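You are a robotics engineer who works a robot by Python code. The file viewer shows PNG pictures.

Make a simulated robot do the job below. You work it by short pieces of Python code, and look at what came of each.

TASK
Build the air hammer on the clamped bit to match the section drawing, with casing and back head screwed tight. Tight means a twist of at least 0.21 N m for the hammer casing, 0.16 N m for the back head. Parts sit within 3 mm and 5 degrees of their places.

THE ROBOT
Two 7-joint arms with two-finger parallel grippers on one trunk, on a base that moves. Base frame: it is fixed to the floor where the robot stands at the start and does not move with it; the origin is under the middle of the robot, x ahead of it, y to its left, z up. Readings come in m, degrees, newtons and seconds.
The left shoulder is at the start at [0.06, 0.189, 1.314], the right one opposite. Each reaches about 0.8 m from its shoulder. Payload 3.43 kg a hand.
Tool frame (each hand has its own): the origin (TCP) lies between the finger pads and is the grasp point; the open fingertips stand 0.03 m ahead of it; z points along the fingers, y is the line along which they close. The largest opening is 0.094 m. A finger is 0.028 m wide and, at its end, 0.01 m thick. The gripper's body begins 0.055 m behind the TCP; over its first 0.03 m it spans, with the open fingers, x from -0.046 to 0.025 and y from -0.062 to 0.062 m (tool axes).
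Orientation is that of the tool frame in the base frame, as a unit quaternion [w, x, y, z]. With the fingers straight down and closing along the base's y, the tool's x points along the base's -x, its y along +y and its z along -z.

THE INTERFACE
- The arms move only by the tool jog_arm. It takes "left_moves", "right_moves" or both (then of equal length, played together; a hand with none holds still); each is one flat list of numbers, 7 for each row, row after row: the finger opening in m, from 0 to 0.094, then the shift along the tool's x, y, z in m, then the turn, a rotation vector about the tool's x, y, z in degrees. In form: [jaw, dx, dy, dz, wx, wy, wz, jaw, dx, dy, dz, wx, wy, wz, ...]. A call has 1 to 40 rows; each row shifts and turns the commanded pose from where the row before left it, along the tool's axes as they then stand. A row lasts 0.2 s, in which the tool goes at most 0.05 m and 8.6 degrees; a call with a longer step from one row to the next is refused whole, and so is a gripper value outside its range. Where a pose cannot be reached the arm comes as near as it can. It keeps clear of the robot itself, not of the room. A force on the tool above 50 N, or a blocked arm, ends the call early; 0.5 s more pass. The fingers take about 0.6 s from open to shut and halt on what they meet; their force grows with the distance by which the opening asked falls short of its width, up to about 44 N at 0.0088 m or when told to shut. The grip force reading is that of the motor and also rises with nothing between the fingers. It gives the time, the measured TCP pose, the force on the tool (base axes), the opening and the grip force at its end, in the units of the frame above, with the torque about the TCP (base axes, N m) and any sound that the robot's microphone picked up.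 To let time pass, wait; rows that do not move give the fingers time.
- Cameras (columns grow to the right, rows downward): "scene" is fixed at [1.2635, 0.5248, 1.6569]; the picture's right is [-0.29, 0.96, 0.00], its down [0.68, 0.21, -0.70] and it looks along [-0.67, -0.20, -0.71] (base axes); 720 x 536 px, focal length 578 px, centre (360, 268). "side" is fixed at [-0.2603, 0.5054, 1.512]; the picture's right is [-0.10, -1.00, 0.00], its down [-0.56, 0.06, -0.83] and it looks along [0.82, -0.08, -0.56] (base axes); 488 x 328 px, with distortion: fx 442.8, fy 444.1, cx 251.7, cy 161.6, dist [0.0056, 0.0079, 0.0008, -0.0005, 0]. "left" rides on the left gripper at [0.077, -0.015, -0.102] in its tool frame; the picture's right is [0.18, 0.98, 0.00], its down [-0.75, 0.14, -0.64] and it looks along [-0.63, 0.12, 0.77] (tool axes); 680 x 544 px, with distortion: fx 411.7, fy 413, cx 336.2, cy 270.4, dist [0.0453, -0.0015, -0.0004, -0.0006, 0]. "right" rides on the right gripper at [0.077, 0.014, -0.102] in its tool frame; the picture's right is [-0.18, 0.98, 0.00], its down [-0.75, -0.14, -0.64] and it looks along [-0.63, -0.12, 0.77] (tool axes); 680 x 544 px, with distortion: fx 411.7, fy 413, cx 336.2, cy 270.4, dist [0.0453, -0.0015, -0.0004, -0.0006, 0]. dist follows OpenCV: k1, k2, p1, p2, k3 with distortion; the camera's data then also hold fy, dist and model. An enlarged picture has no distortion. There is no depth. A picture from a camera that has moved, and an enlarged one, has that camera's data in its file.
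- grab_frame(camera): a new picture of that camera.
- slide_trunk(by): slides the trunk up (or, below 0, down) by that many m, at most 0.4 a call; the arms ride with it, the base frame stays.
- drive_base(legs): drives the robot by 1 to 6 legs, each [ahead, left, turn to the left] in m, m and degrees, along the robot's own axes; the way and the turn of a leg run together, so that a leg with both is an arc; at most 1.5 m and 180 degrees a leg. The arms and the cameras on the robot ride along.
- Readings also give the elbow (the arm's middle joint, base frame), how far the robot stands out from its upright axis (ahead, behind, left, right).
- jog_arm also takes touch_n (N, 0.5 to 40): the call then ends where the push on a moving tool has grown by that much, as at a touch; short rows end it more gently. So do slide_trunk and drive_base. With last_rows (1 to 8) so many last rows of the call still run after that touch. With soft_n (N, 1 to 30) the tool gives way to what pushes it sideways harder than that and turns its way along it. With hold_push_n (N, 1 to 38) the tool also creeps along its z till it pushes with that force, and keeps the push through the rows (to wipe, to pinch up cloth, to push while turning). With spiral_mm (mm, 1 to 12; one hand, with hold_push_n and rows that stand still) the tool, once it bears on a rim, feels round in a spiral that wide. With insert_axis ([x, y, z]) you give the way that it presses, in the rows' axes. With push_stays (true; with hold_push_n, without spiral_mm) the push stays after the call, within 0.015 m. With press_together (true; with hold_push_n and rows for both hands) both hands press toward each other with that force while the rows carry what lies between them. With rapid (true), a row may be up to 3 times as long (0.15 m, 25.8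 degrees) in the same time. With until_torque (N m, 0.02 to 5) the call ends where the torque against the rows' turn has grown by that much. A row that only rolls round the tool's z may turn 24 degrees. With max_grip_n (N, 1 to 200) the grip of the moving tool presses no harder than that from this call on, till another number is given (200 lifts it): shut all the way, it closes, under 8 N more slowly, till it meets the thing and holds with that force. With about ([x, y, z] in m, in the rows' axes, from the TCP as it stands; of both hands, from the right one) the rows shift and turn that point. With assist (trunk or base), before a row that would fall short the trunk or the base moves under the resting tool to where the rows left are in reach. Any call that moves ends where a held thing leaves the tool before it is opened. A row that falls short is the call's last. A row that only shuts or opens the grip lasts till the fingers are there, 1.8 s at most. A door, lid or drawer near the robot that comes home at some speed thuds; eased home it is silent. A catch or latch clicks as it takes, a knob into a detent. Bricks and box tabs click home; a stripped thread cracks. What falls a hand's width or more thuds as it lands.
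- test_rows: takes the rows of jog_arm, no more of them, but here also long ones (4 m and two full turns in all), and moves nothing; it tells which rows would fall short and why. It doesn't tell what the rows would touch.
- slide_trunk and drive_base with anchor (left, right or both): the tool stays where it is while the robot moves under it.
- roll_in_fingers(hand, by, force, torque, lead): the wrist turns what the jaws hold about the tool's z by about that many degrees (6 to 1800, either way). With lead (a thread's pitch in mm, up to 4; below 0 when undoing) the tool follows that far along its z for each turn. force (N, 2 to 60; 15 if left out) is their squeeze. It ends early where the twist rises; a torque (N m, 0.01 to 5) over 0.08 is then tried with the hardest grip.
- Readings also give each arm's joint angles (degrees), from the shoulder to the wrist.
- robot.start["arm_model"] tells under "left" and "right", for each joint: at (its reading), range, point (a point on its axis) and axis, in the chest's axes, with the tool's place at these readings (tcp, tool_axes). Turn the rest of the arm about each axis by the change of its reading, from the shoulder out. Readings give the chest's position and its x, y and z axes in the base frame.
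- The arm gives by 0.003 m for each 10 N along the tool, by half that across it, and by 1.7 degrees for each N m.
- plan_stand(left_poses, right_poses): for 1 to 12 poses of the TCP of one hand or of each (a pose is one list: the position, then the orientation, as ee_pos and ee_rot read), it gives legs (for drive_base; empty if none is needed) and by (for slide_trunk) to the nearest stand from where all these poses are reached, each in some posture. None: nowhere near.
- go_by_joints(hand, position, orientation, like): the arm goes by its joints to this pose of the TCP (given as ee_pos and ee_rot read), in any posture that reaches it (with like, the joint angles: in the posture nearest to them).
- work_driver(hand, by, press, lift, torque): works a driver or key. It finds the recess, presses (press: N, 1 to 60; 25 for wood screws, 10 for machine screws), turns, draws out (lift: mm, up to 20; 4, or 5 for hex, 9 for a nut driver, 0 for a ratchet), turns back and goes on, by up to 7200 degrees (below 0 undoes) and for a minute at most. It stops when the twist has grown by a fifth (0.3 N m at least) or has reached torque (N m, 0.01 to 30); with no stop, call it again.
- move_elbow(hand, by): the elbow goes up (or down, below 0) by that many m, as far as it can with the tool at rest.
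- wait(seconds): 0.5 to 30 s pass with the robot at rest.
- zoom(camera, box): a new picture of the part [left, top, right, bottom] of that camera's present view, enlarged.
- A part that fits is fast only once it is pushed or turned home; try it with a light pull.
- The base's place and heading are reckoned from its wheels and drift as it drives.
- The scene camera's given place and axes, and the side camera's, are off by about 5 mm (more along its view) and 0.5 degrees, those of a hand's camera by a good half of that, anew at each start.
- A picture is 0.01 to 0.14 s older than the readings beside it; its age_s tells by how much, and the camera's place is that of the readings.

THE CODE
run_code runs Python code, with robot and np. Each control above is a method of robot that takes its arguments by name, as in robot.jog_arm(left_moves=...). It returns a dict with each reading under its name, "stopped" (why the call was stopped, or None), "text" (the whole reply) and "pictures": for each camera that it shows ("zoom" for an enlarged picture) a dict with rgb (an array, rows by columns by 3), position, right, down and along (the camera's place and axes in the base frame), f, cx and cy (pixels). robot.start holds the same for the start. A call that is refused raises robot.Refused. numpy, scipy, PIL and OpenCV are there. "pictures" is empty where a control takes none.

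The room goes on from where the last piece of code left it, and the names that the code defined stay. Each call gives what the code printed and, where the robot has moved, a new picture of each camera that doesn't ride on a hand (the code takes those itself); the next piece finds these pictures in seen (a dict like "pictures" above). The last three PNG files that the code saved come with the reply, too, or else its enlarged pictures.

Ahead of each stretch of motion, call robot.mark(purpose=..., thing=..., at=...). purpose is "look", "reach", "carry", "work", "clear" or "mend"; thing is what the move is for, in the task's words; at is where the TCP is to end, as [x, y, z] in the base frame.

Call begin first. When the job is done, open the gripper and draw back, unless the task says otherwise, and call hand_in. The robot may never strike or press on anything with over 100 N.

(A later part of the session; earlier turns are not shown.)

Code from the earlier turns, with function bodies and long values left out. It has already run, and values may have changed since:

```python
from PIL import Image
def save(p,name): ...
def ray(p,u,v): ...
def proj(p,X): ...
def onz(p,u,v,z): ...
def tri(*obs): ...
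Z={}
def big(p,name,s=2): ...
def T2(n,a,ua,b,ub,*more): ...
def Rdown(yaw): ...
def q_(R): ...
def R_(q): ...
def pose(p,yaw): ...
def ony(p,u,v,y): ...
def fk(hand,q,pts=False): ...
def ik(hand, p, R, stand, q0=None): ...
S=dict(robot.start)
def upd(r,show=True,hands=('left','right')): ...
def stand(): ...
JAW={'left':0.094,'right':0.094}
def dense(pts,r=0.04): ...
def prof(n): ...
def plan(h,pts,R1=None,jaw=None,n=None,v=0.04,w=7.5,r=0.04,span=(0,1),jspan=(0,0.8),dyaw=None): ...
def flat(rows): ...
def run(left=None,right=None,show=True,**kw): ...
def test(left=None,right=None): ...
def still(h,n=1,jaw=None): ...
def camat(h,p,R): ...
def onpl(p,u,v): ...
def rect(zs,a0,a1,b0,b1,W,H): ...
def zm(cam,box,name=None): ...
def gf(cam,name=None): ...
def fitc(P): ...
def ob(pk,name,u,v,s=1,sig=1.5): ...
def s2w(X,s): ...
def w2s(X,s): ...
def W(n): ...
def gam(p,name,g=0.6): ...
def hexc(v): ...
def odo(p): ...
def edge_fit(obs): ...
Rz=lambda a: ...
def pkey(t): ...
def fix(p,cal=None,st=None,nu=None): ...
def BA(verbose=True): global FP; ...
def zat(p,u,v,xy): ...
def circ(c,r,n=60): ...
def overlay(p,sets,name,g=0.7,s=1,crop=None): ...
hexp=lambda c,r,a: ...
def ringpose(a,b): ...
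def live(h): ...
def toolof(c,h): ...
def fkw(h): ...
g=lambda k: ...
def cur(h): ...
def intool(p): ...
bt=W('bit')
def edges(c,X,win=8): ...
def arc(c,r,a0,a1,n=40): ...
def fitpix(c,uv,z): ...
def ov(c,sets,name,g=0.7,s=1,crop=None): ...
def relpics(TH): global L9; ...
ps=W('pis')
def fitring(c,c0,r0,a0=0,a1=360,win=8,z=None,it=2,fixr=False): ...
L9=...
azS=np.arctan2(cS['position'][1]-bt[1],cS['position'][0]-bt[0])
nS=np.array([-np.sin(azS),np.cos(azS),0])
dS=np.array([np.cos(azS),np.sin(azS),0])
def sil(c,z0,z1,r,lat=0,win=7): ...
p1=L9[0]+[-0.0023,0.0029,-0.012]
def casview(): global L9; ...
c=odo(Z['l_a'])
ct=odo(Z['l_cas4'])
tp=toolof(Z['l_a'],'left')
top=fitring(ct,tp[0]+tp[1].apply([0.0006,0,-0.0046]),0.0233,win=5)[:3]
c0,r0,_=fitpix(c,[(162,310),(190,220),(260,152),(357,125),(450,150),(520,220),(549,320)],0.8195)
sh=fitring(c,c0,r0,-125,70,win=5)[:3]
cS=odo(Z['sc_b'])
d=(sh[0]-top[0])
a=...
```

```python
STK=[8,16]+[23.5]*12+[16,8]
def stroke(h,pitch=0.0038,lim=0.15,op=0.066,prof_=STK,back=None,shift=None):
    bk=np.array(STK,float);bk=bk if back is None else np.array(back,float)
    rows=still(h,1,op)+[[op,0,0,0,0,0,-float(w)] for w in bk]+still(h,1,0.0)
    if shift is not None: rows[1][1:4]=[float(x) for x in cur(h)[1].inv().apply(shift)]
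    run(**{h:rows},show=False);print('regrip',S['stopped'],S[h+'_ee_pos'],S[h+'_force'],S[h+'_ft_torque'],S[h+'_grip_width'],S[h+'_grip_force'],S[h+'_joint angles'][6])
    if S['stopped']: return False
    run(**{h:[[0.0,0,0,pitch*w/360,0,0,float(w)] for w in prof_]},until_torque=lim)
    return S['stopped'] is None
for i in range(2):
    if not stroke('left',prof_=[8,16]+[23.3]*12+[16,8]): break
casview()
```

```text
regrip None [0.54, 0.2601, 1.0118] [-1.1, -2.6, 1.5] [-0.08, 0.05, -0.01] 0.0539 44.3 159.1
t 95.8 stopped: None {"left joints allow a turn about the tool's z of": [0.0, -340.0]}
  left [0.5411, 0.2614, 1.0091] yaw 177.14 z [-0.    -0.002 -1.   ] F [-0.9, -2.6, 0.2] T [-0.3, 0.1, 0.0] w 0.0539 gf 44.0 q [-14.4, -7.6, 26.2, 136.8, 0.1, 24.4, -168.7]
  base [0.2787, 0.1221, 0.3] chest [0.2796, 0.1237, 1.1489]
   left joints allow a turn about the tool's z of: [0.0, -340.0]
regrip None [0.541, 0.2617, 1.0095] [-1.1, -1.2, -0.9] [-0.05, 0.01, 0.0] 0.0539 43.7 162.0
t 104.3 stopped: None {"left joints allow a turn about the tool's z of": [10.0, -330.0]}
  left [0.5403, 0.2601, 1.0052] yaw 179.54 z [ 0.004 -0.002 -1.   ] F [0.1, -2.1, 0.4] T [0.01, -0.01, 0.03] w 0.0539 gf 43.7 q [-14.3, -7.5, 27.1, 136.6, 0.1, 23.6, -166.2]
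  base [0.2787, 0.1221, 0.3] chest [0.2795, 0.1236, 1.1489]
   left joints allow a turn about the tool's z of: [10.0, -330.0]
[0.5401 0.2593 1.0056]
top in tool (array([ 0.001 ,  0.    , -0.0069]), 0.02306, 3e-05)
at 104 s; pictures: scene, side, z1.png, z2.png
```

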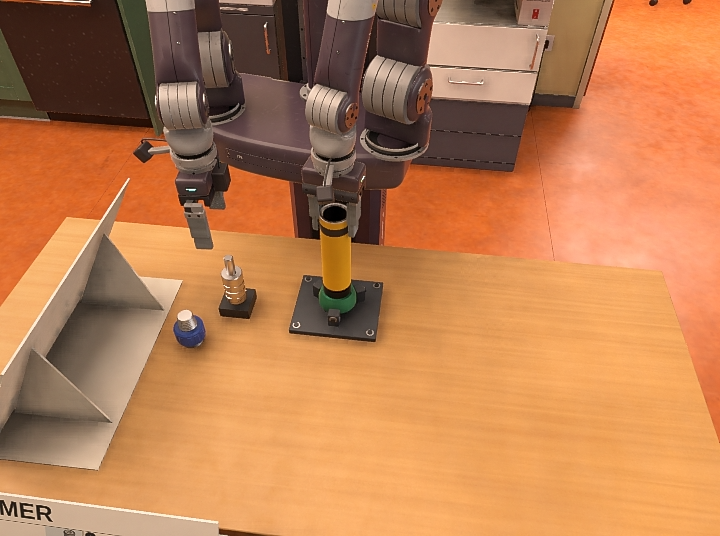

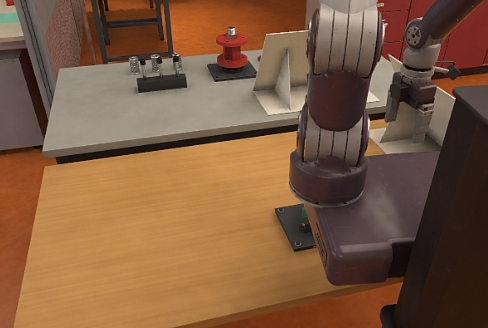

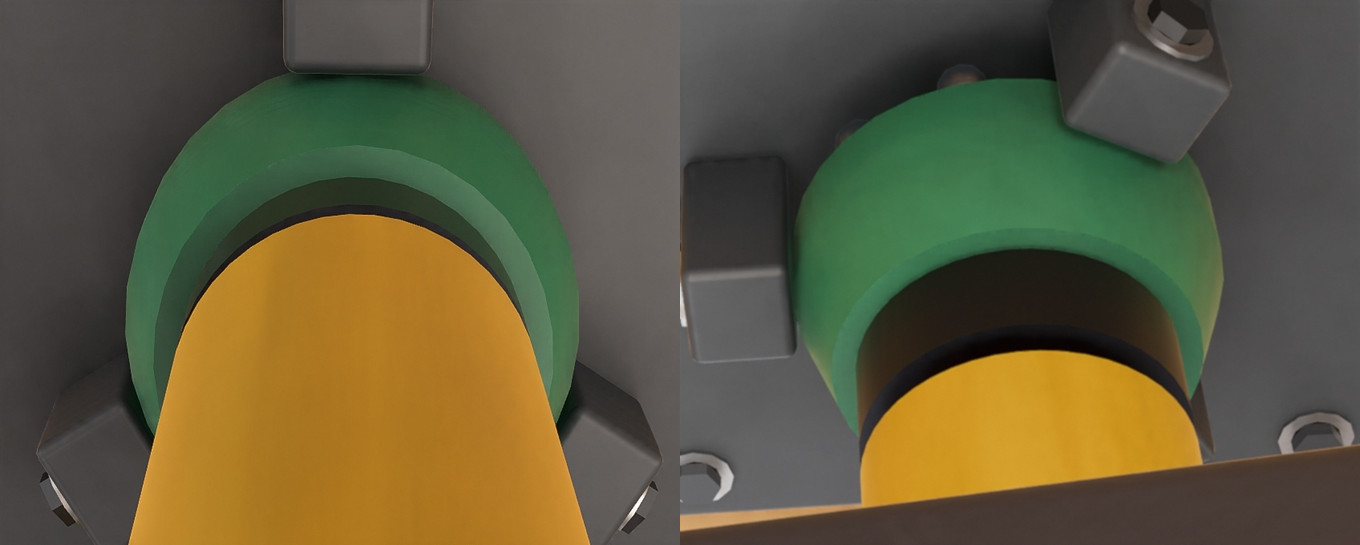

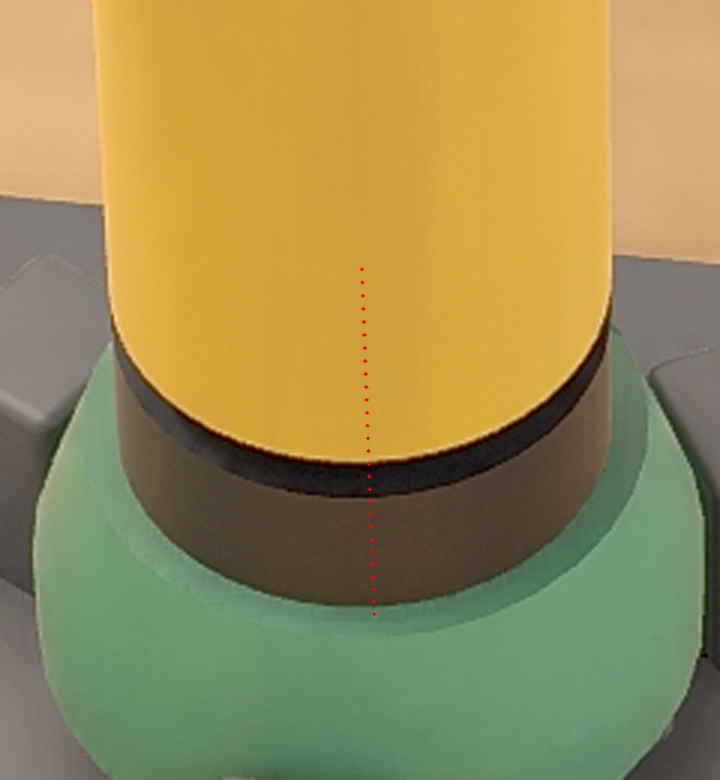

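```python
stroke('left',pitch=0.004,prof_=[8,16]+[23.3]*12+[14,6],back=[8,16]+[23.3]*12+[16,8],shift=[-0.0001,-0.0003,0])
casview()
ov(odo(Z['sc_a']),[],'z3.png',g=0.5,s=8,crop=[310,250,410,330])
```

```text
regrip None [0.5406, 0.2602, 1.0071] [-0.9, -1.1, 0.2] [-0.07, 0.04, 0.03] 0.054 44.1 162.0
t 113.1 stopped: None {"left joints allow a turn about the tool's z of": [10.0, -330.0]}
  left [0.5401, 0.26, 1.0023] yaw -176.68 z [ 0.004   0.0001 -1.    ] F [-2.0, -2.8, 4.3] T [-0.35, 0.13, -0.06] w 0.0538 gf 43.3 q [-14.6, -7.2, 27.7, 136.3, -0.1, 23.0, -162.1]
  base [0.2787, 0.1221, 0.3] chest [0.2794, 0.1239, 1.149]
   left joints allow a turn about the tool's z of: [10.0, -330.0]
[0.54   0.2597 1.0029]
top in tool (array([ 0.0019, -0.0001, -0.0069]), 0.02283, 3e-05)
at 113 s; pictures: scene, side, z1.png, z2.png, z3.png
```

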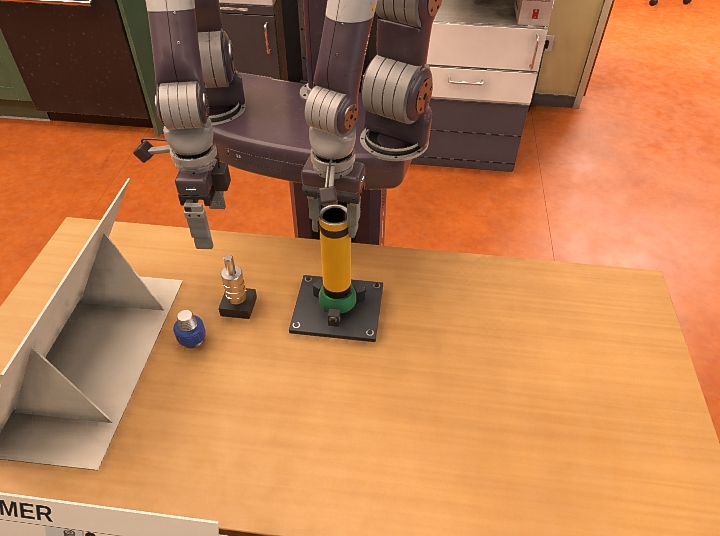

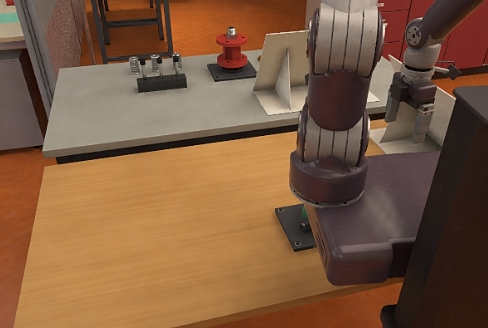

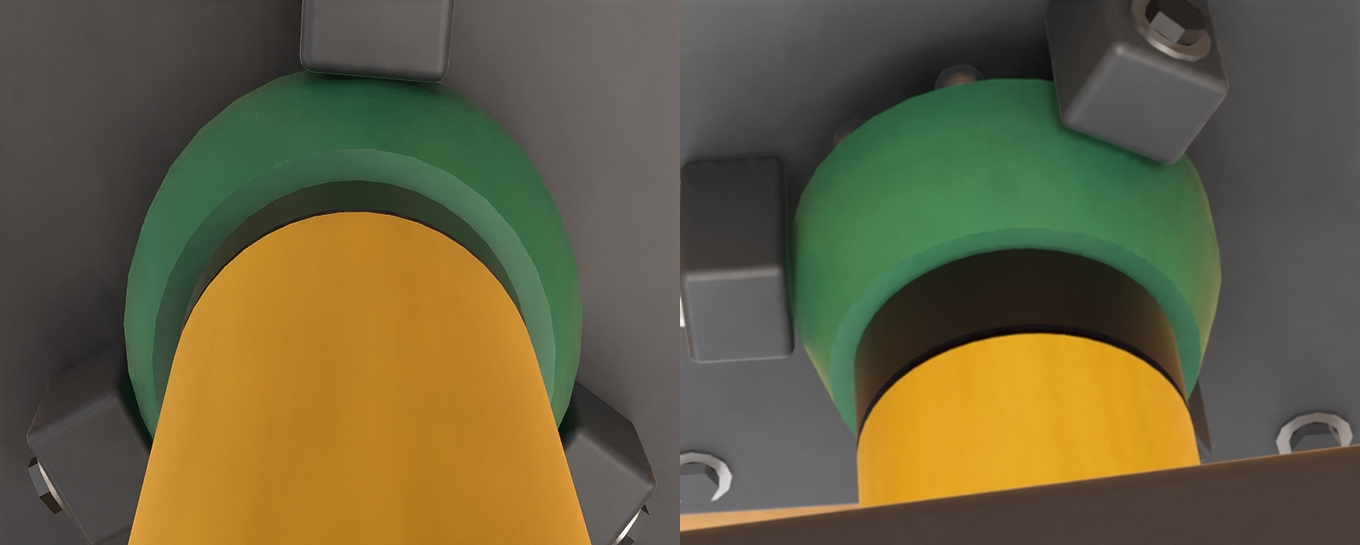

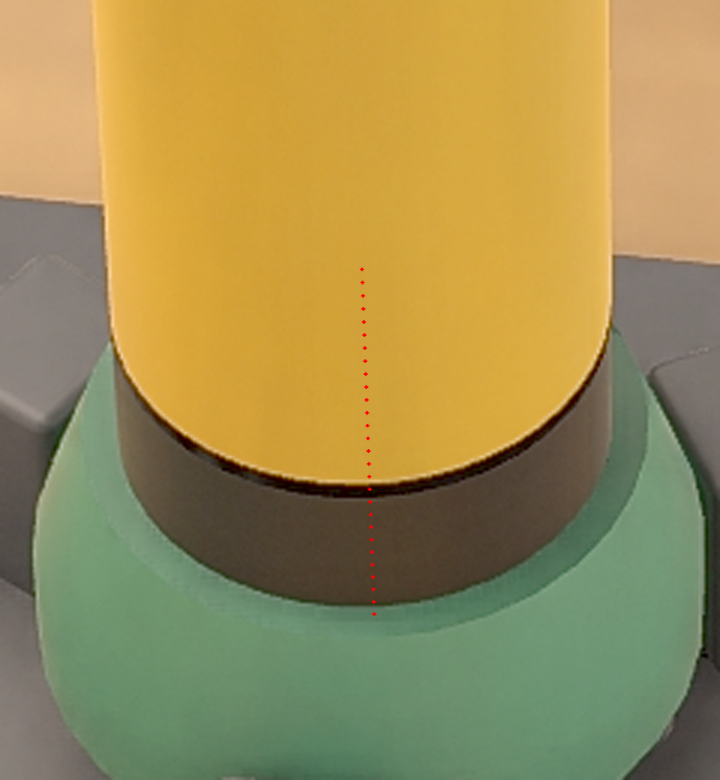

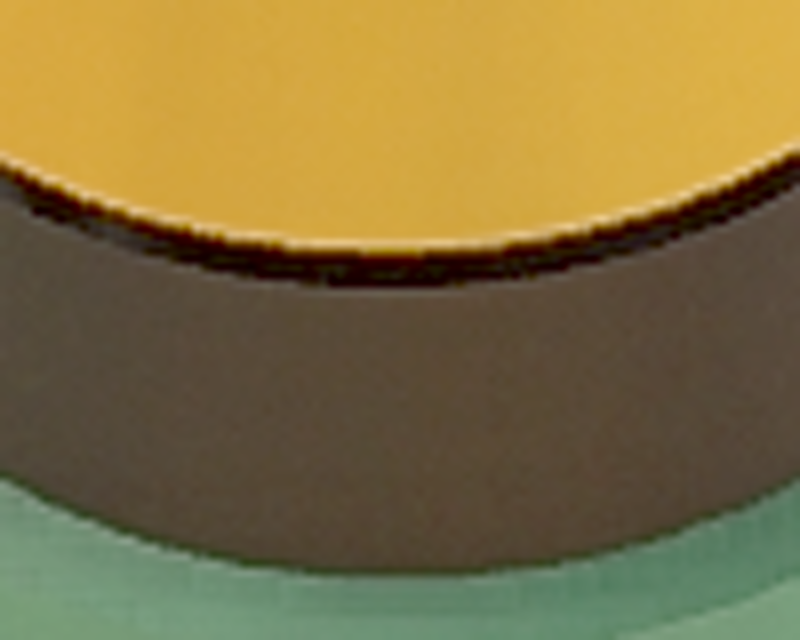

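```python
stroke('left',pitch=0.004,lim=0.15,back=[8,16]+[23]*7+[16,8],prof_=[6,12,14,12,10,8,6]+[4.5]*30,shift=[-0.0002,-0.0003,0])
casview()
```

```text
regrip None [0.54, 0.26, 1.003] [0.6, -0.7, 0.3] [-0.01, 0.0, 0.04] 0.0538 44.8 48.6
t 122.8 stopped: stopped in row 19 (left hand): the torque grew by the amount asked; the commanded pose is now the measured one {"left joints allow a turn about the tool's z of": [100.0, -240.0], 'stopped in row 19 (left hand)': 'the torque grew by the amount asked; the commanded pose is now the measured one'}
  left [0.5416, 0.2597, 1.0011] yaw -84.0 z [-0.0001  0.0028 -1.    ] F [2.3, -0.5, -0.1] T [0.11, -0.01, -0.11] w 0.0538 gf 44.3 q [-14.8, -7.2, 28.4, 135.8, -0.3, 22.8, -69.2]
  base [0.2787, 0.1221, 0.3] chest [0.2798, 0.1243, 1.1488]
   left joints allow a turn about the tool's z of: [100.0, -240.0] | stopped in row 19 (left hand): the torque grew by the amount asked; the commanded pose is now the measured one
[0.5412 0.2601 1.0007]
top in tool (array([ 0.0004,  0.0001, -0.0069]), 0.02301, 2e-05)
at 123 s; pictures: scene, side, z1.png, z2.png
```

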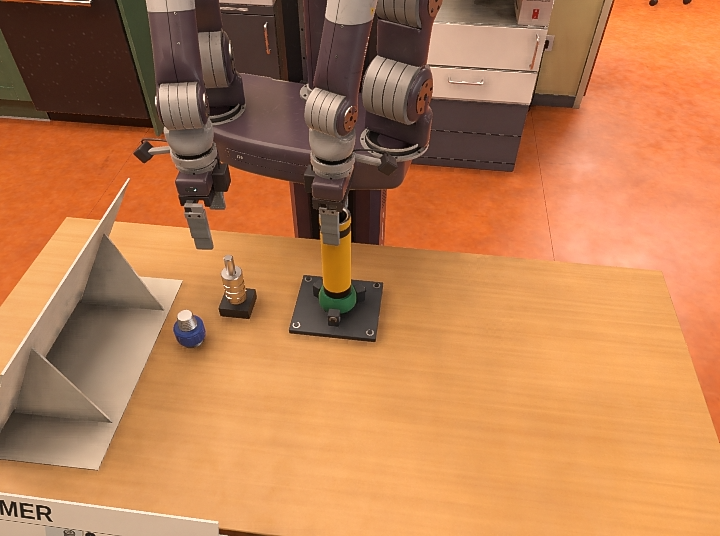

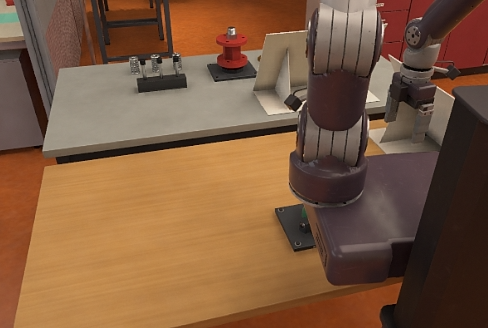

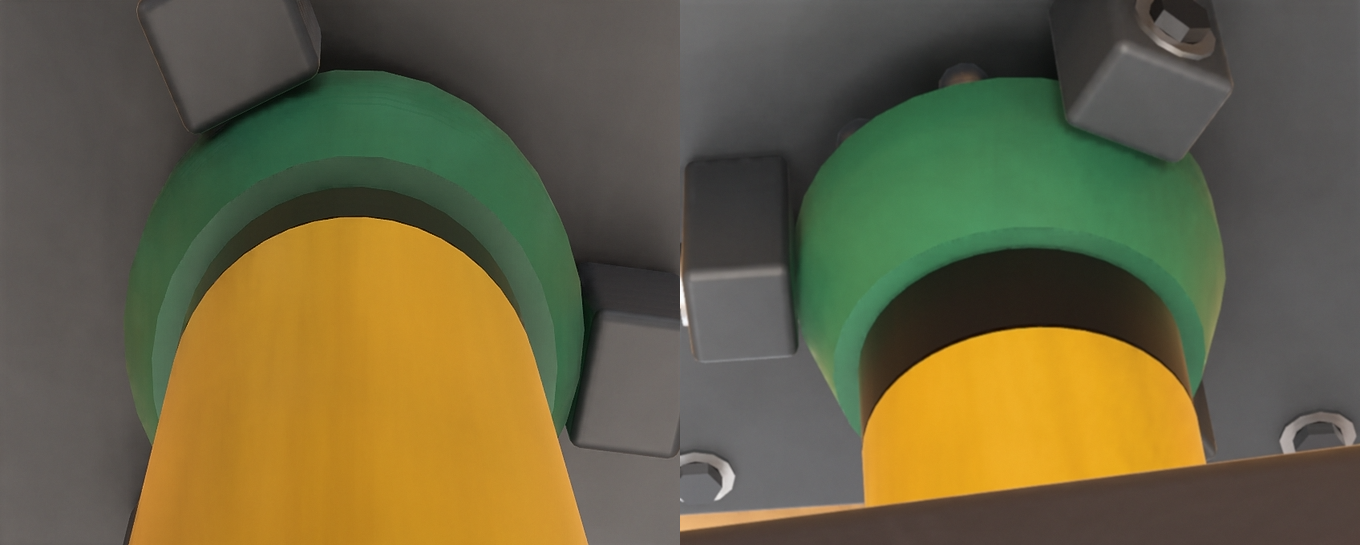

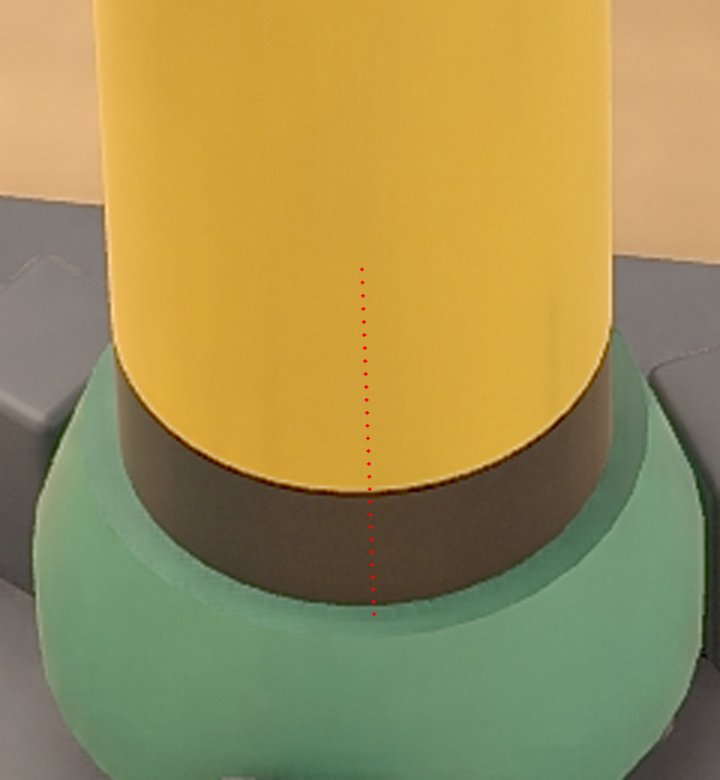

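```python
q7=S['left_joint angles'][6]
run([[0,0,0,0.004/360,0,0,1.0]]*30,until_torque=0.40)
print('turned',q7-S['left_joint angles'][6]);print(S['text'])
```

```text
t 129.9 stopped: stopped in row 19 (left hand): the torque grew by the amount asked; the commanded pose is now the measured one {"left joints allow a turn about the tool's z of": [80.0, -260.0], 'stopped in row 19 (left hand)': 'the torque grew by the amount asked; the commanded pose is now the measured one'}
  left [0.5419, 0.26, 1.0011] yaw -100.87 z [-0.0018 -0.0041 -1.    ] F [2.3, -1.7, -0.9] T [-0.02, -0.04, -0.06] w 0.0538 gf 43.7 q [-14.1, -7.2, 28.4, 135.9, 0.8, 22.8, -87.4]
  base [0.2787, 0.1221, 0.3] chest [0.2799, 0.1237, 1.1489]
   left joints allow a turn about the tool's z of: [80.0, -260.0] | stopped in row 19 (left hand): the torque grew by the amount asked; the commanded pose is now the measured one
turned 18.200000000000003
time_s: 129.9
left_ee_pos: [0.5419, 0.26, 1.0011]
left_ee_rot: [0.001, 0.771, 0.637, -0.002]
left_force: [2.3, -1.7, -0.9]
left_ft_torque: [-0.02, -0.04, -0.06]
left_grip_width: 0.0538
left_grip_force: 43.7
left_joint angles: [-14.1, -7.2, 28.4, 135.9, 0.8, 22.8, -87.4]
left_elbow: [0.4075, 0.2951, 1.4433]
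right_ee_pos: [0.6069, 0.0533, 1.0104]
right_ee_rot: [-0.002, 0.793, -0.609, -0.001]
right_force: [0.1, 0.0, -0.1]
right_ft_torque: [-0.02, 0.0, -0.01]
right_grip_width: 0.0936
right_grip_force: 0.1
right_joint angles: [-24.2, -7.5, 44.3, 106.7, 0.1, 36.4, -80.8]
right_elbow: [0.4319, -0.0231, 1.4133]
left joints allow a turn about the tool's z of: [80.0, -260.0]
trunk travel left (down, up): [-0.721, 0.269]
robot x, y, heading: [0.2787, 0.1221, 0.3]
stands out: [0.39, 0.254, 0.268, 0.276]
chest position: [0.2799, 0.1237, 1.1489]
chest axes: [[1.0, 0.0016, -0.0009], [-0.0016, 1.0, 0.0002], [0.0009, -0.0002, 1.0]]
stopped in row 19 (left hand): the torque grew by the amount asked; the commanded pose is now the measured one
at 130 s; pictures: scene, side
```

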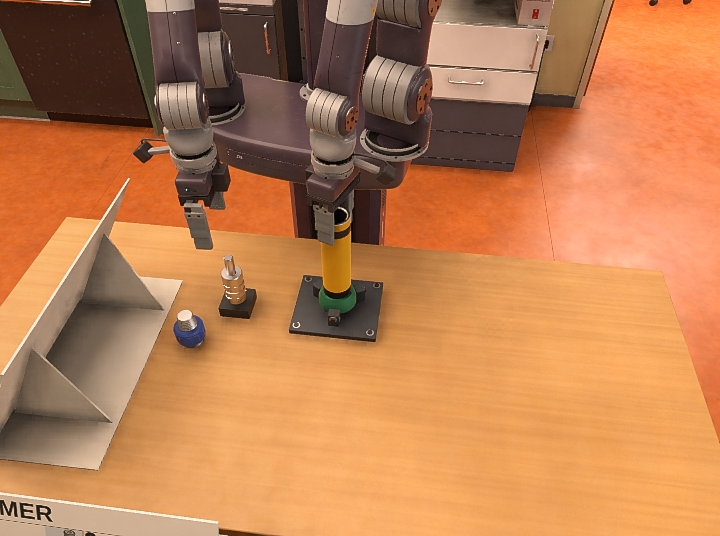

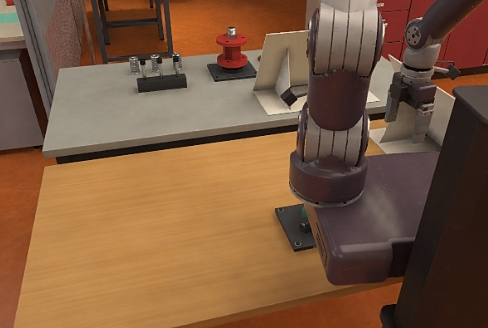

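```python
q7=S['left_joint angles'][6]
run([[0,0,0,0,0,0,1.0]]*3,until_torque=0.8)
print('turned',q7-S['left_joint angles'][6])
```

```text
t 130.7 stopped: None {"left joints allow a turn about the tool's z of": [80.0, -260.0]}
  left [0.5419, 0.2602, 1.0011] yaw -102.43 z [-0.0025 -0.0097 -0.9999] F [3.1, -1.7, 0.4] T [0.02, 0.05, 0.46] w 0.0538 gf 44.2 q [-13.9, -7.2, 28.5, 135.8, 1.2, 22.8, -89.7]
  base [0.2787, 0.1221, 0.3] chest [0.2798, 0.1237, 1.1489]
   left joints allow a turn about the tool's z of: [80.0, -260.0]
turned 2.299999999999997
at 131 s; pictures: scene, side
```

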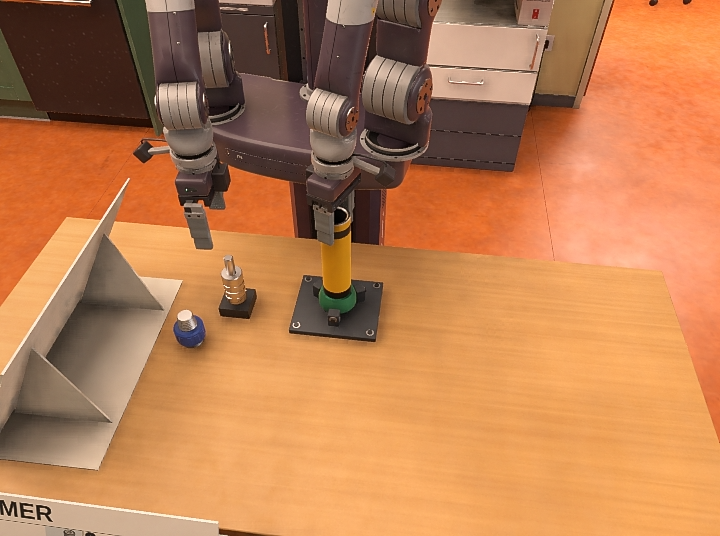

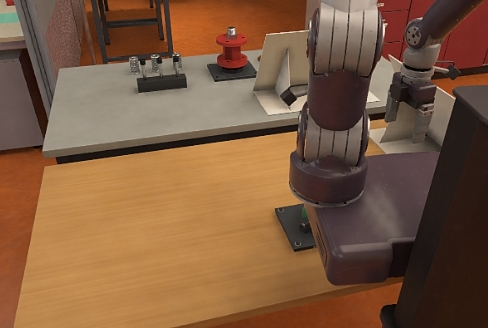

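```python
for cz in [1.21,1.22,1.23,1.25]: print(cz,*ik('right',[bt[0],bt[1],1.17],Rdown(105),(0.28,0.123,0,cz)))
p0=cur('left')[0];pl=[0.52,0.51,1.075];pr=[ps[0],ps[1],0.915]
JAW['left']=0.074
a=plan('left',[[p0[0],p0[1],1.08],[0.555,0.38,1.08],pl],Rdown(-102),n=12,r=0.025)
b=plan('right',[[ps[0],ps[1],0.95],pr],Rdown(105),jaw=0.04,n=12,r=0.02)
t=test(a,b)
if 'every row' in t['text']:
    robot.mark(purpose='clear',thing='casing',at=pl)
    run(still('left',1,0.074),show=False)
    robot.mark(purpose='reach',thing='piston',at=[ps[0],ps[1],0.9103])
    run(a,b)
    R9=cur('right');print(R9[0])
    Z['r_p2']=zm('right',[265,140,415,260]);ov(odo(Z['r_p2']),[circ(ps,0.007),circ(ps-[0,0,0.04],0.0187)],'z1.png',s=1.5,g=1)
    Z['sc_p2']=zm('scene',[165,225,285,315],'z2.png')
    Z['sc_t']=zm('scene',[275,180,395,270]);ov(odo(Z['sc_t']),[circ([bt[0],bt[1],1.0055],0.0233)],'z3.png',s=3,crop=[230,110,480,330])
```

```text
1.21 [-58.2  25.7 -12.3 111.7   0.   54.  -46.8] 3.6
1.22 [-58.2  23.5  -5.3 107.8   0.   54.  -46.8] 0.0
1.23 [-58.2  17.    9.3 100.6   0.   53.2 -46.8] 0.0
1.25 [-58.2  18.2  10.7 101.6   0.   49.7 -46.8] 0.0
test: every row is in reach
t 134.4 stopped: None {"left joints allow a turn about the tool's z of": [20.0, -320.0], "right joints allow a turn about the tool's z of": [250.0, -90.0]}
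  left [0.5256, 0.5115, 1.0756] yaw -103.33 z [ 0.0007  0.0056 -1.    ] F [-0.5, 0.0, 0.3] T [0.04, 0.04, 0.06] w 0.0743 gf 0.0 q [46.9, -3.2, 16.9, 123.7, -0.3, 42.3, -150.1]
  right [0.5946, 0.0678, 0.9162] yaw 104.95 z [ 0.0032 -0.0024 -1.    ] F [0.2, 0.8, 0.5] T [-0.02, 0.02, -0.02] w 0.04 gf 0.0 q [-27.5, 3.1, 55.9, 101.4, -0.6, 19.4, -76.9]
  base [0.2787, 0.1221, 0.3] chest [0.2806, 0.1246, 1.1531]
   left joints allow a turn about the tool's z of: [20.0, -320.0] | right joints allow a turn about the tool's z of: [250.0, -90.0]
[0.5945 0.0674 0.9158]
at 134 s; pictures: scene, side, z1.png, z2.png, z3.png
```

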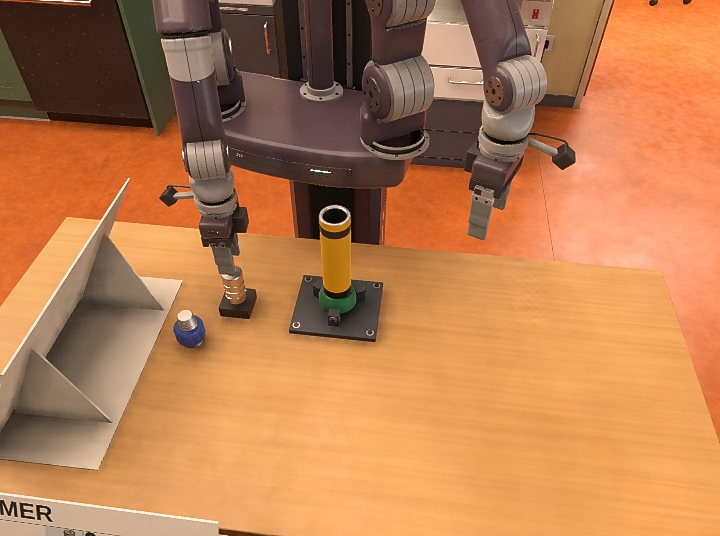

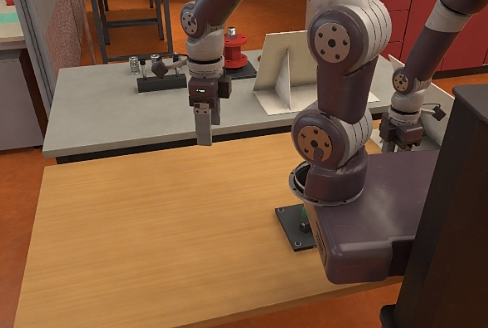

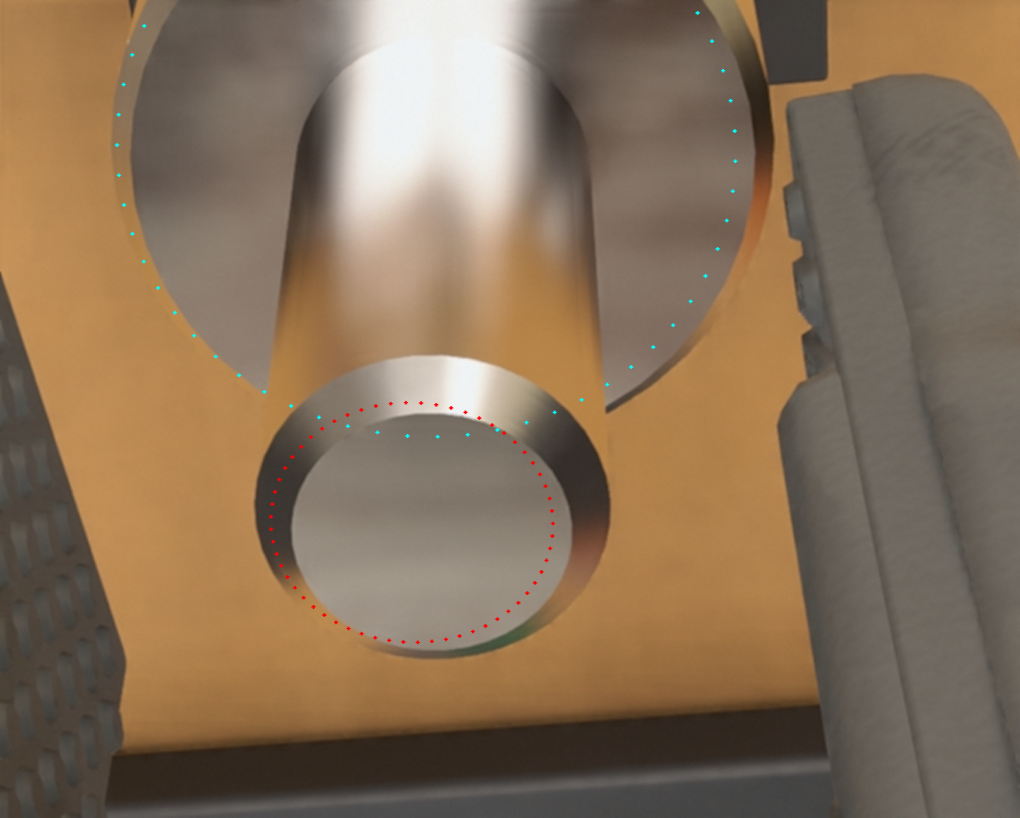

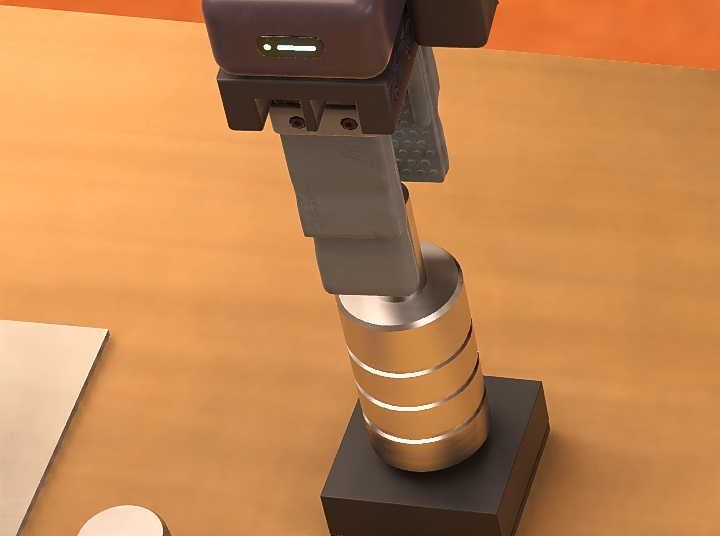

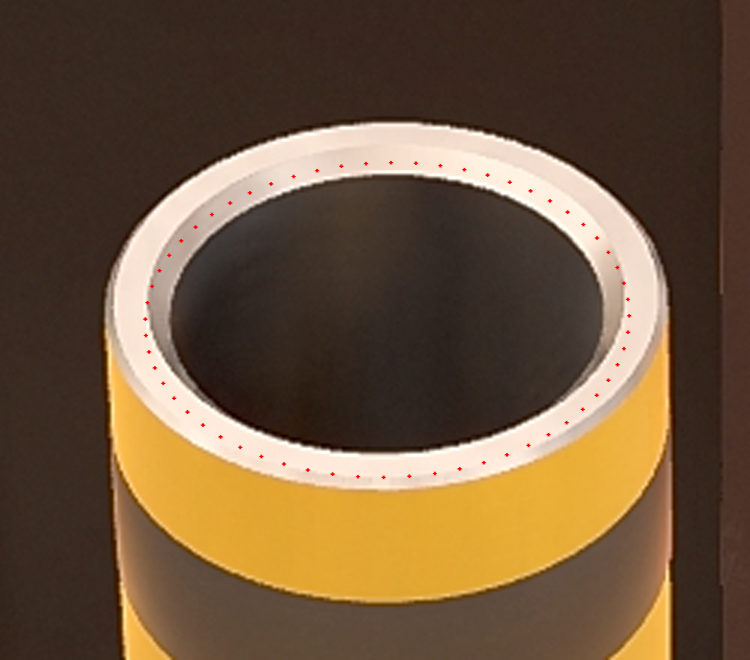

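```python
c=intool(Z['r_p2']);zt=R9[0][2]-ps[2]
c0,r0,_=fitpix(c,np.array([(292,528),(572,530),(430,413),(435,650),(335,445),(530,447)])/1.5,zt);c0,r0,e,_=fitring(c,c0,r0,win=3);print(c0,r0,e)
d=np.array([c0[0],c0[1],zt-0.0106]);print(d)
if np.linalg.norm(d[:2])<0.004:
    run(right=[[0.032,*map(float,d*0.6),0,0,0],[0.024,*map(float,d*0.4),0,0,0]]+still('right',2,0.0))
    RG=cur('right');Z['r_p3']=zm('right',[265,140,415,260])
    robot.mark(purpose='carry',thing='piston',at=[bt[0],bt[1],1.037])
    run(right=plan('right',[RG[0]+[0,0,0.013]],n=3)+still('right',2))
    Z['r_p4']=zm('right',[265,140,415,260])
    Image.fromarray(np.hstack([Z['r_p3']['rgb'],Z['r_p4']['rgb']])).save('z1.png')
    Z['sc_p2']=zm('scene',[165,235,285,325],'z2.png')
```

```text
[0.0006 0.0003 0.016 ] 0.007 1e-05
[0.0006 0.0003 0.0054]
t 135.8 stopped: None {'left_mean force': [0.09, 0.1, 0.05], 'right_mean force': [-0.45, 0.19, 0.01], "right joints allow a turn about the tool's z of": [250.0, -90.0]}
  right [0.5948, 0.0643, 0.9104] yaw 104.95 z [ 0.0032 -0.0024 -1.    ] F [-0.5, 0.2, -0.6] T [0.03, 0.01, 0.0] w 0.0174 gf 43.9 q [-27.2, 4.0, 56.3, 100.8, -0.5, 18.7, -77.2]
  base [0.2787, 0.1221, 0.3] chest [0.2805, 0.1246, 1.153]
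   left_mean force: [0.09, 0.1, 0.05] | right_mean force: [-0.45, 0.19, 0.01] | right joints allow a turn about the tool's z of: [250.0, -90.0]
t 136.9 stopped: None {'left_mean force': [0.17, -0.07, 0.23], 'right_mean force': [-0.11, -0.06, -8.23], "right joints allow a turn about the tool's z of": [250.0, -90.0]}
  right [0.5962, 0.0661, 0.9224] yaw 104.95 z [ 0.0032 -0.0024 -1.    ] F [0.4, -0.3, -8.1] T [0.01, 0.04, 0.0] w 0.0174 gf 43.7 q [-27.4, 2.1, 55.0, 102.2, -0.6, 20.7, -76.9]
  base [0.2787, 0.1221, 0.3] chest [0.2811, 0.1244, 1.153]
   left_mean force: [0.17, -0.07, 0.23] | right_mean force: [-0.11, -0.06, -8.23] | right joints allow a turn about the tool's z of: [250.0, -90.0]
at 137 s; pictures: scene, side, z1.png, z2.png
```

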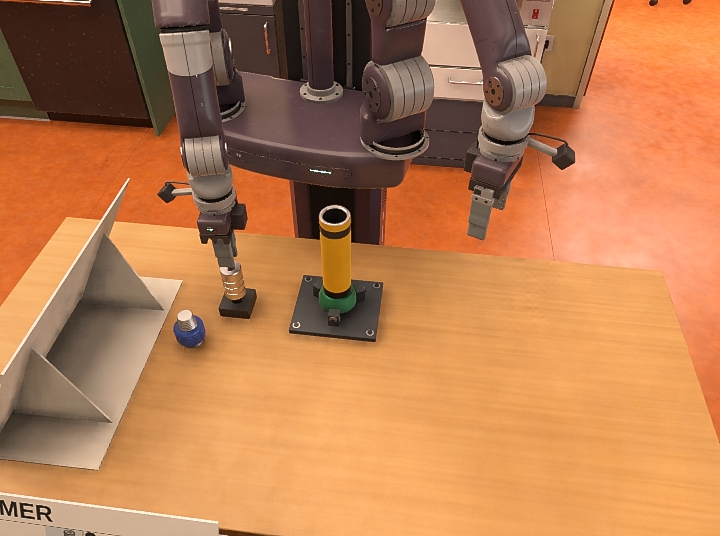

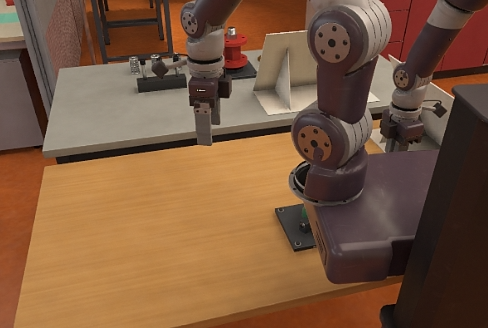

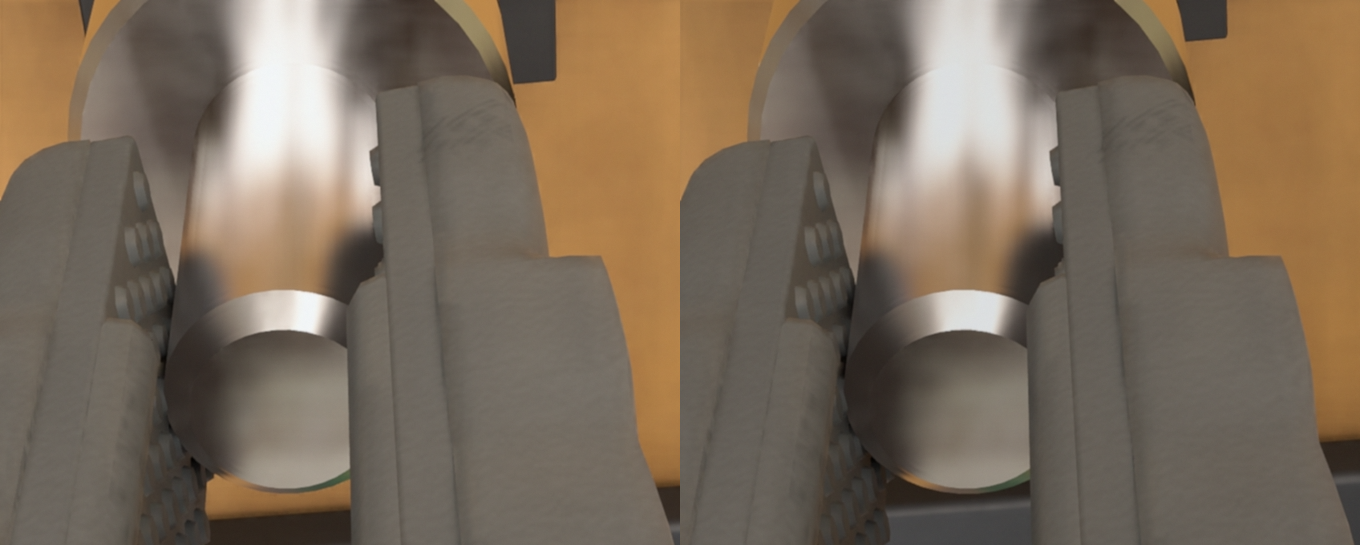

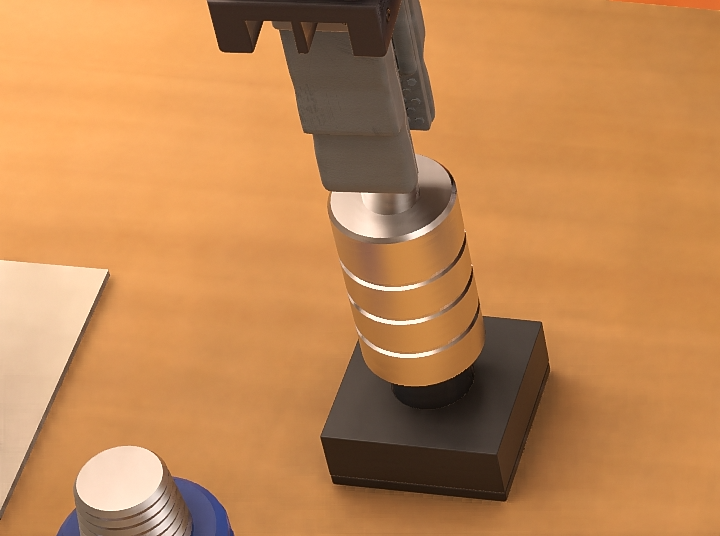

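```python
upd(robot.slide_trunk(by=0.078))
if S['stopped'] is None:
    p0=cur('right')[0];p=np.array([0.541,0.2595,1.145])
    b=plan('right',[[0.588,0.09,1.11],[0.555,0.20,1.175],p+[0,0,0.028],p],Rdown(105),r=0.04,v=0.028)
    print(len(b));t=test(right=b)
    if 'every row' in t['text']:
        run(right=b)
        R9=cur('right');print(R9[0])
        Z['r_p4']=zm('right',[265,140,415,260]);Z['r_a']=zm('right',[250,30,420,166])
        Image.fromarray(np.hstack([Z['r_a']['rgb'],Z['r_p4']['rgb']])).save('z1.png')
        Z['sc_a']=zm('scene',[262,135,408,245],'z2.png');Pl=gf('left','z3.png')
```

```text
t 138.4 stopped: None {}
  left [0.5257, 0.5104, 1.1546] yaw -103.33 z [-0.0009  0.0044 -1.    ] F [-0.2, 0.5, 1.0] T [0.0, -0.02, -0.02] w 0.0743 gf 0.1 q [46.7, -3.2, 16.7, 123.8, -0.3, 42.4, -149.9]
  right [0.5955, 0.0665, 1.0012] yaw 105.11 z [ 0.0007 -0.0056 -1.    ] F [0.4, 0.2, -8.1] T [0.02, 0.0, 0.02] w 0.0174 gf 44.0 q [-27.3, 2.2, 54.9, 102.3, -0.6, 20.6, -77.0]
  base [0.2787, 0.1221, 0.3] chest [0.281, 0.1231, 1.2307]
14
test: every row is in reach
t 142.3 stopped: None {"right joints allow a turn about the tool's z of": [220.0, -120.0]}
  right [0.5388, 0.2585, 1.1453] yaw 105.11 z [ 0.0004 -0.0028 -1.    ] F [-0.2, 0.6, -8.9] T [-0.01, -0.04, -0.01] w 0.0174 gf 43.9 q [-58.3, 9.7, 26.8, 93.7, 0.0, 49.8, -46.6]
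  base [0.2787, 0.1221, 0.3] chest [0.2815, 0.1234, 1.2351]
   right joints allow a turn about the tool's z of: [220.0, -120.0]
[0.5386 0.258  1.145 ]
at 142 s; pictures: scene, side, z1.png, z2.png, z3.png
```

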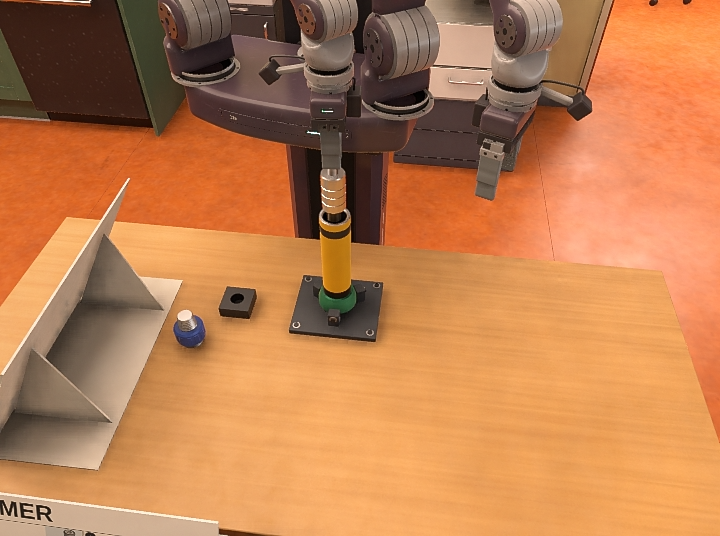

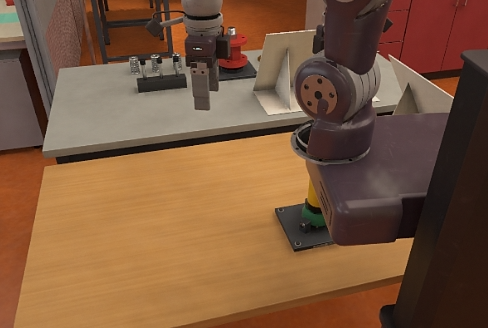

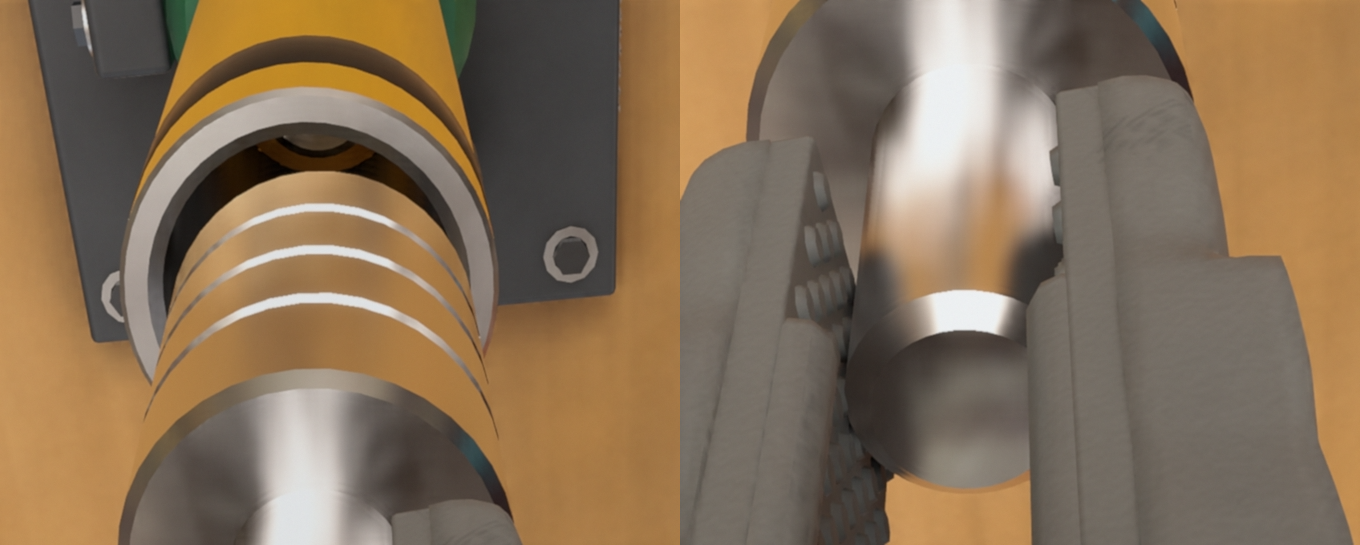

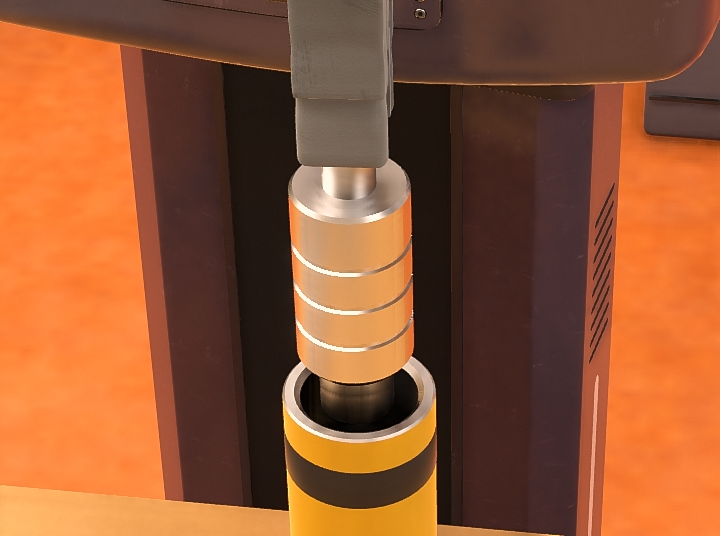

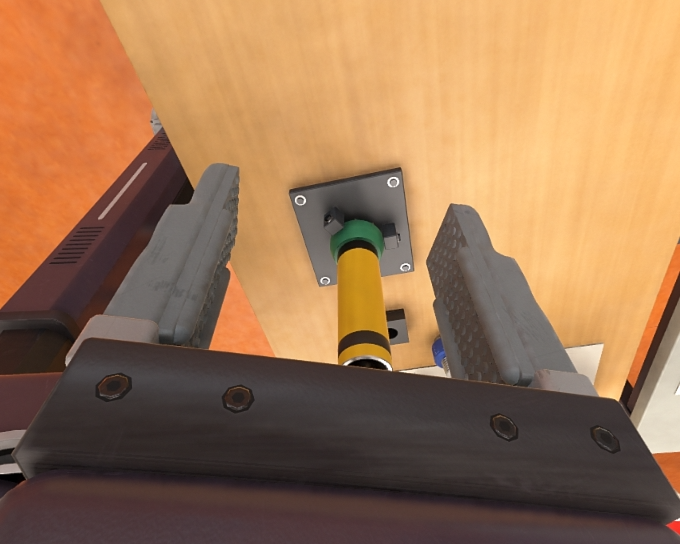

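```python
c=odo(Z['r_a']);tp=toolof(Z['r_a'],'right');print(tp[0],tp[1].apply([0,0,1]))
for z in [1.0055,1.007]:
    c0,r0,_=fitpix(c,[(149,283),(165,215),(215,153),(305,122),(390,145),(450,200),(472,275),(156,335)],z);cm=fitring(c,c0,r0,-170,20,win=4)[:3];print('casing',cm)
ztop=tp[0][2]-0.0106
c0,r0,_=fitpix(c,[(180,270),(205,222),(250,186),(315,171),(380,186),(430,223),(458,268)],ztop-0.108);pb=fitring(c,c0,r0,-150,0,win=4)[:3];print('piston low',pb)
c0,r0,_=fitpix(c,[(131,540),(150,470),(215,410),(315,388),(410,410),(470,460),(500,520)],ztop-0.04);print('piston high',fitring(c,c0,r0,-150,0,win=4)[:3])
cS=odo(Z['sc_a'])
for z0,z1,r,l in [(0.955,0.972,0.027,0),(0.993,1.003,0.027,0),(1.03,1.05,0.0203,-0.001),(1.07,1.09,0.0203,-0.001)]: print(z0,sil(cS,z0,z1,r,l,4))
print(cm[0]-pb[0],(cm[0]-pb[0])@nS,(cm[0]-pb[0])@dS)
```

```text
[0.5385 0.2574 1.1447] [-0.0019 -0.0016 -1.    ]
casing (array([0.54  , 0.2602, 1.0055]), 0.02303, 1e-05)
casing (array([0.54  , 0.2597, 1.007 ]), 0.02289, 1e-05)
piston low (array([0.5381, 0.2579, 1.0261]), 0.02021, 1e-05)
piston high (array([0.5382, 0.258 , 1.0941]), 0.01894, 2e-05)
0.955 (-0.11, 54.32)
0.993 (-0.04, 54.27)
1.03 (-0.71, 40.64)
1.07 (-0.79, 40.69)
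[ 0.0019  0.0018 -0.0191] 0.0010167669994015345 0.002374730135642814
at 142 s; pictures: none, as the robot has not moved
```

```python
p1=R9[0]+[0.002,0.0015,-0.008]
b=plan('right',[p1,[p1[0],p1[1],1.0385]],r=0.003,v=0.005)+[[0,0,0,0.0012,0,0,0]]*6
run(right=b,touch_n=6)
R9=cur('right');print(R9[0])
Z['r_a']=zm('right',[215,110,455,302],'z1.png');Z['sc_a']=zm('scene',[275,160,395,250],'z2.png')
```

```text
t 148.6 stopped: stopped in row 29 (right hand): the force on the tool changed by as much as was asked; the commanded pose now lies on the row's line, as far along as the tool got {"right joints allow a turn about the tool's z of": [220.0, -120.0], 'stopped in row 29 (right hand)': "the force on the tool changed by as much as was asked; the commanded pose now lies on the row's line, as far along as the tool got"}
  right [0.5425, 0.2592, 1.0383] yaw 105.11 z [ 0.0004 -0.0028 -1.    ] F [-0.4, 0.5, -6.8] T [0.0, 0.0, 0.0] w 0.0174 gf 44.3 q [-58.1, 19.7, 34.4, 92.2, -0.1, 33.7, -46.8]
  base [0.2787, 0.1221, 0.3] chest [0.2814, 0.1235, 1.2351]
   right joints allow a turn about the tool's z of: [220.0, -120.0] | stopped in row 29 (right hand): the force on the tool changed by as much as was asked; the commanded pose now lies on the row's line, as far along as the tool got
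[0.5428 0.2589 1.0388]
at 149 s; pictures: scene, side, z1.png, z2.png
```

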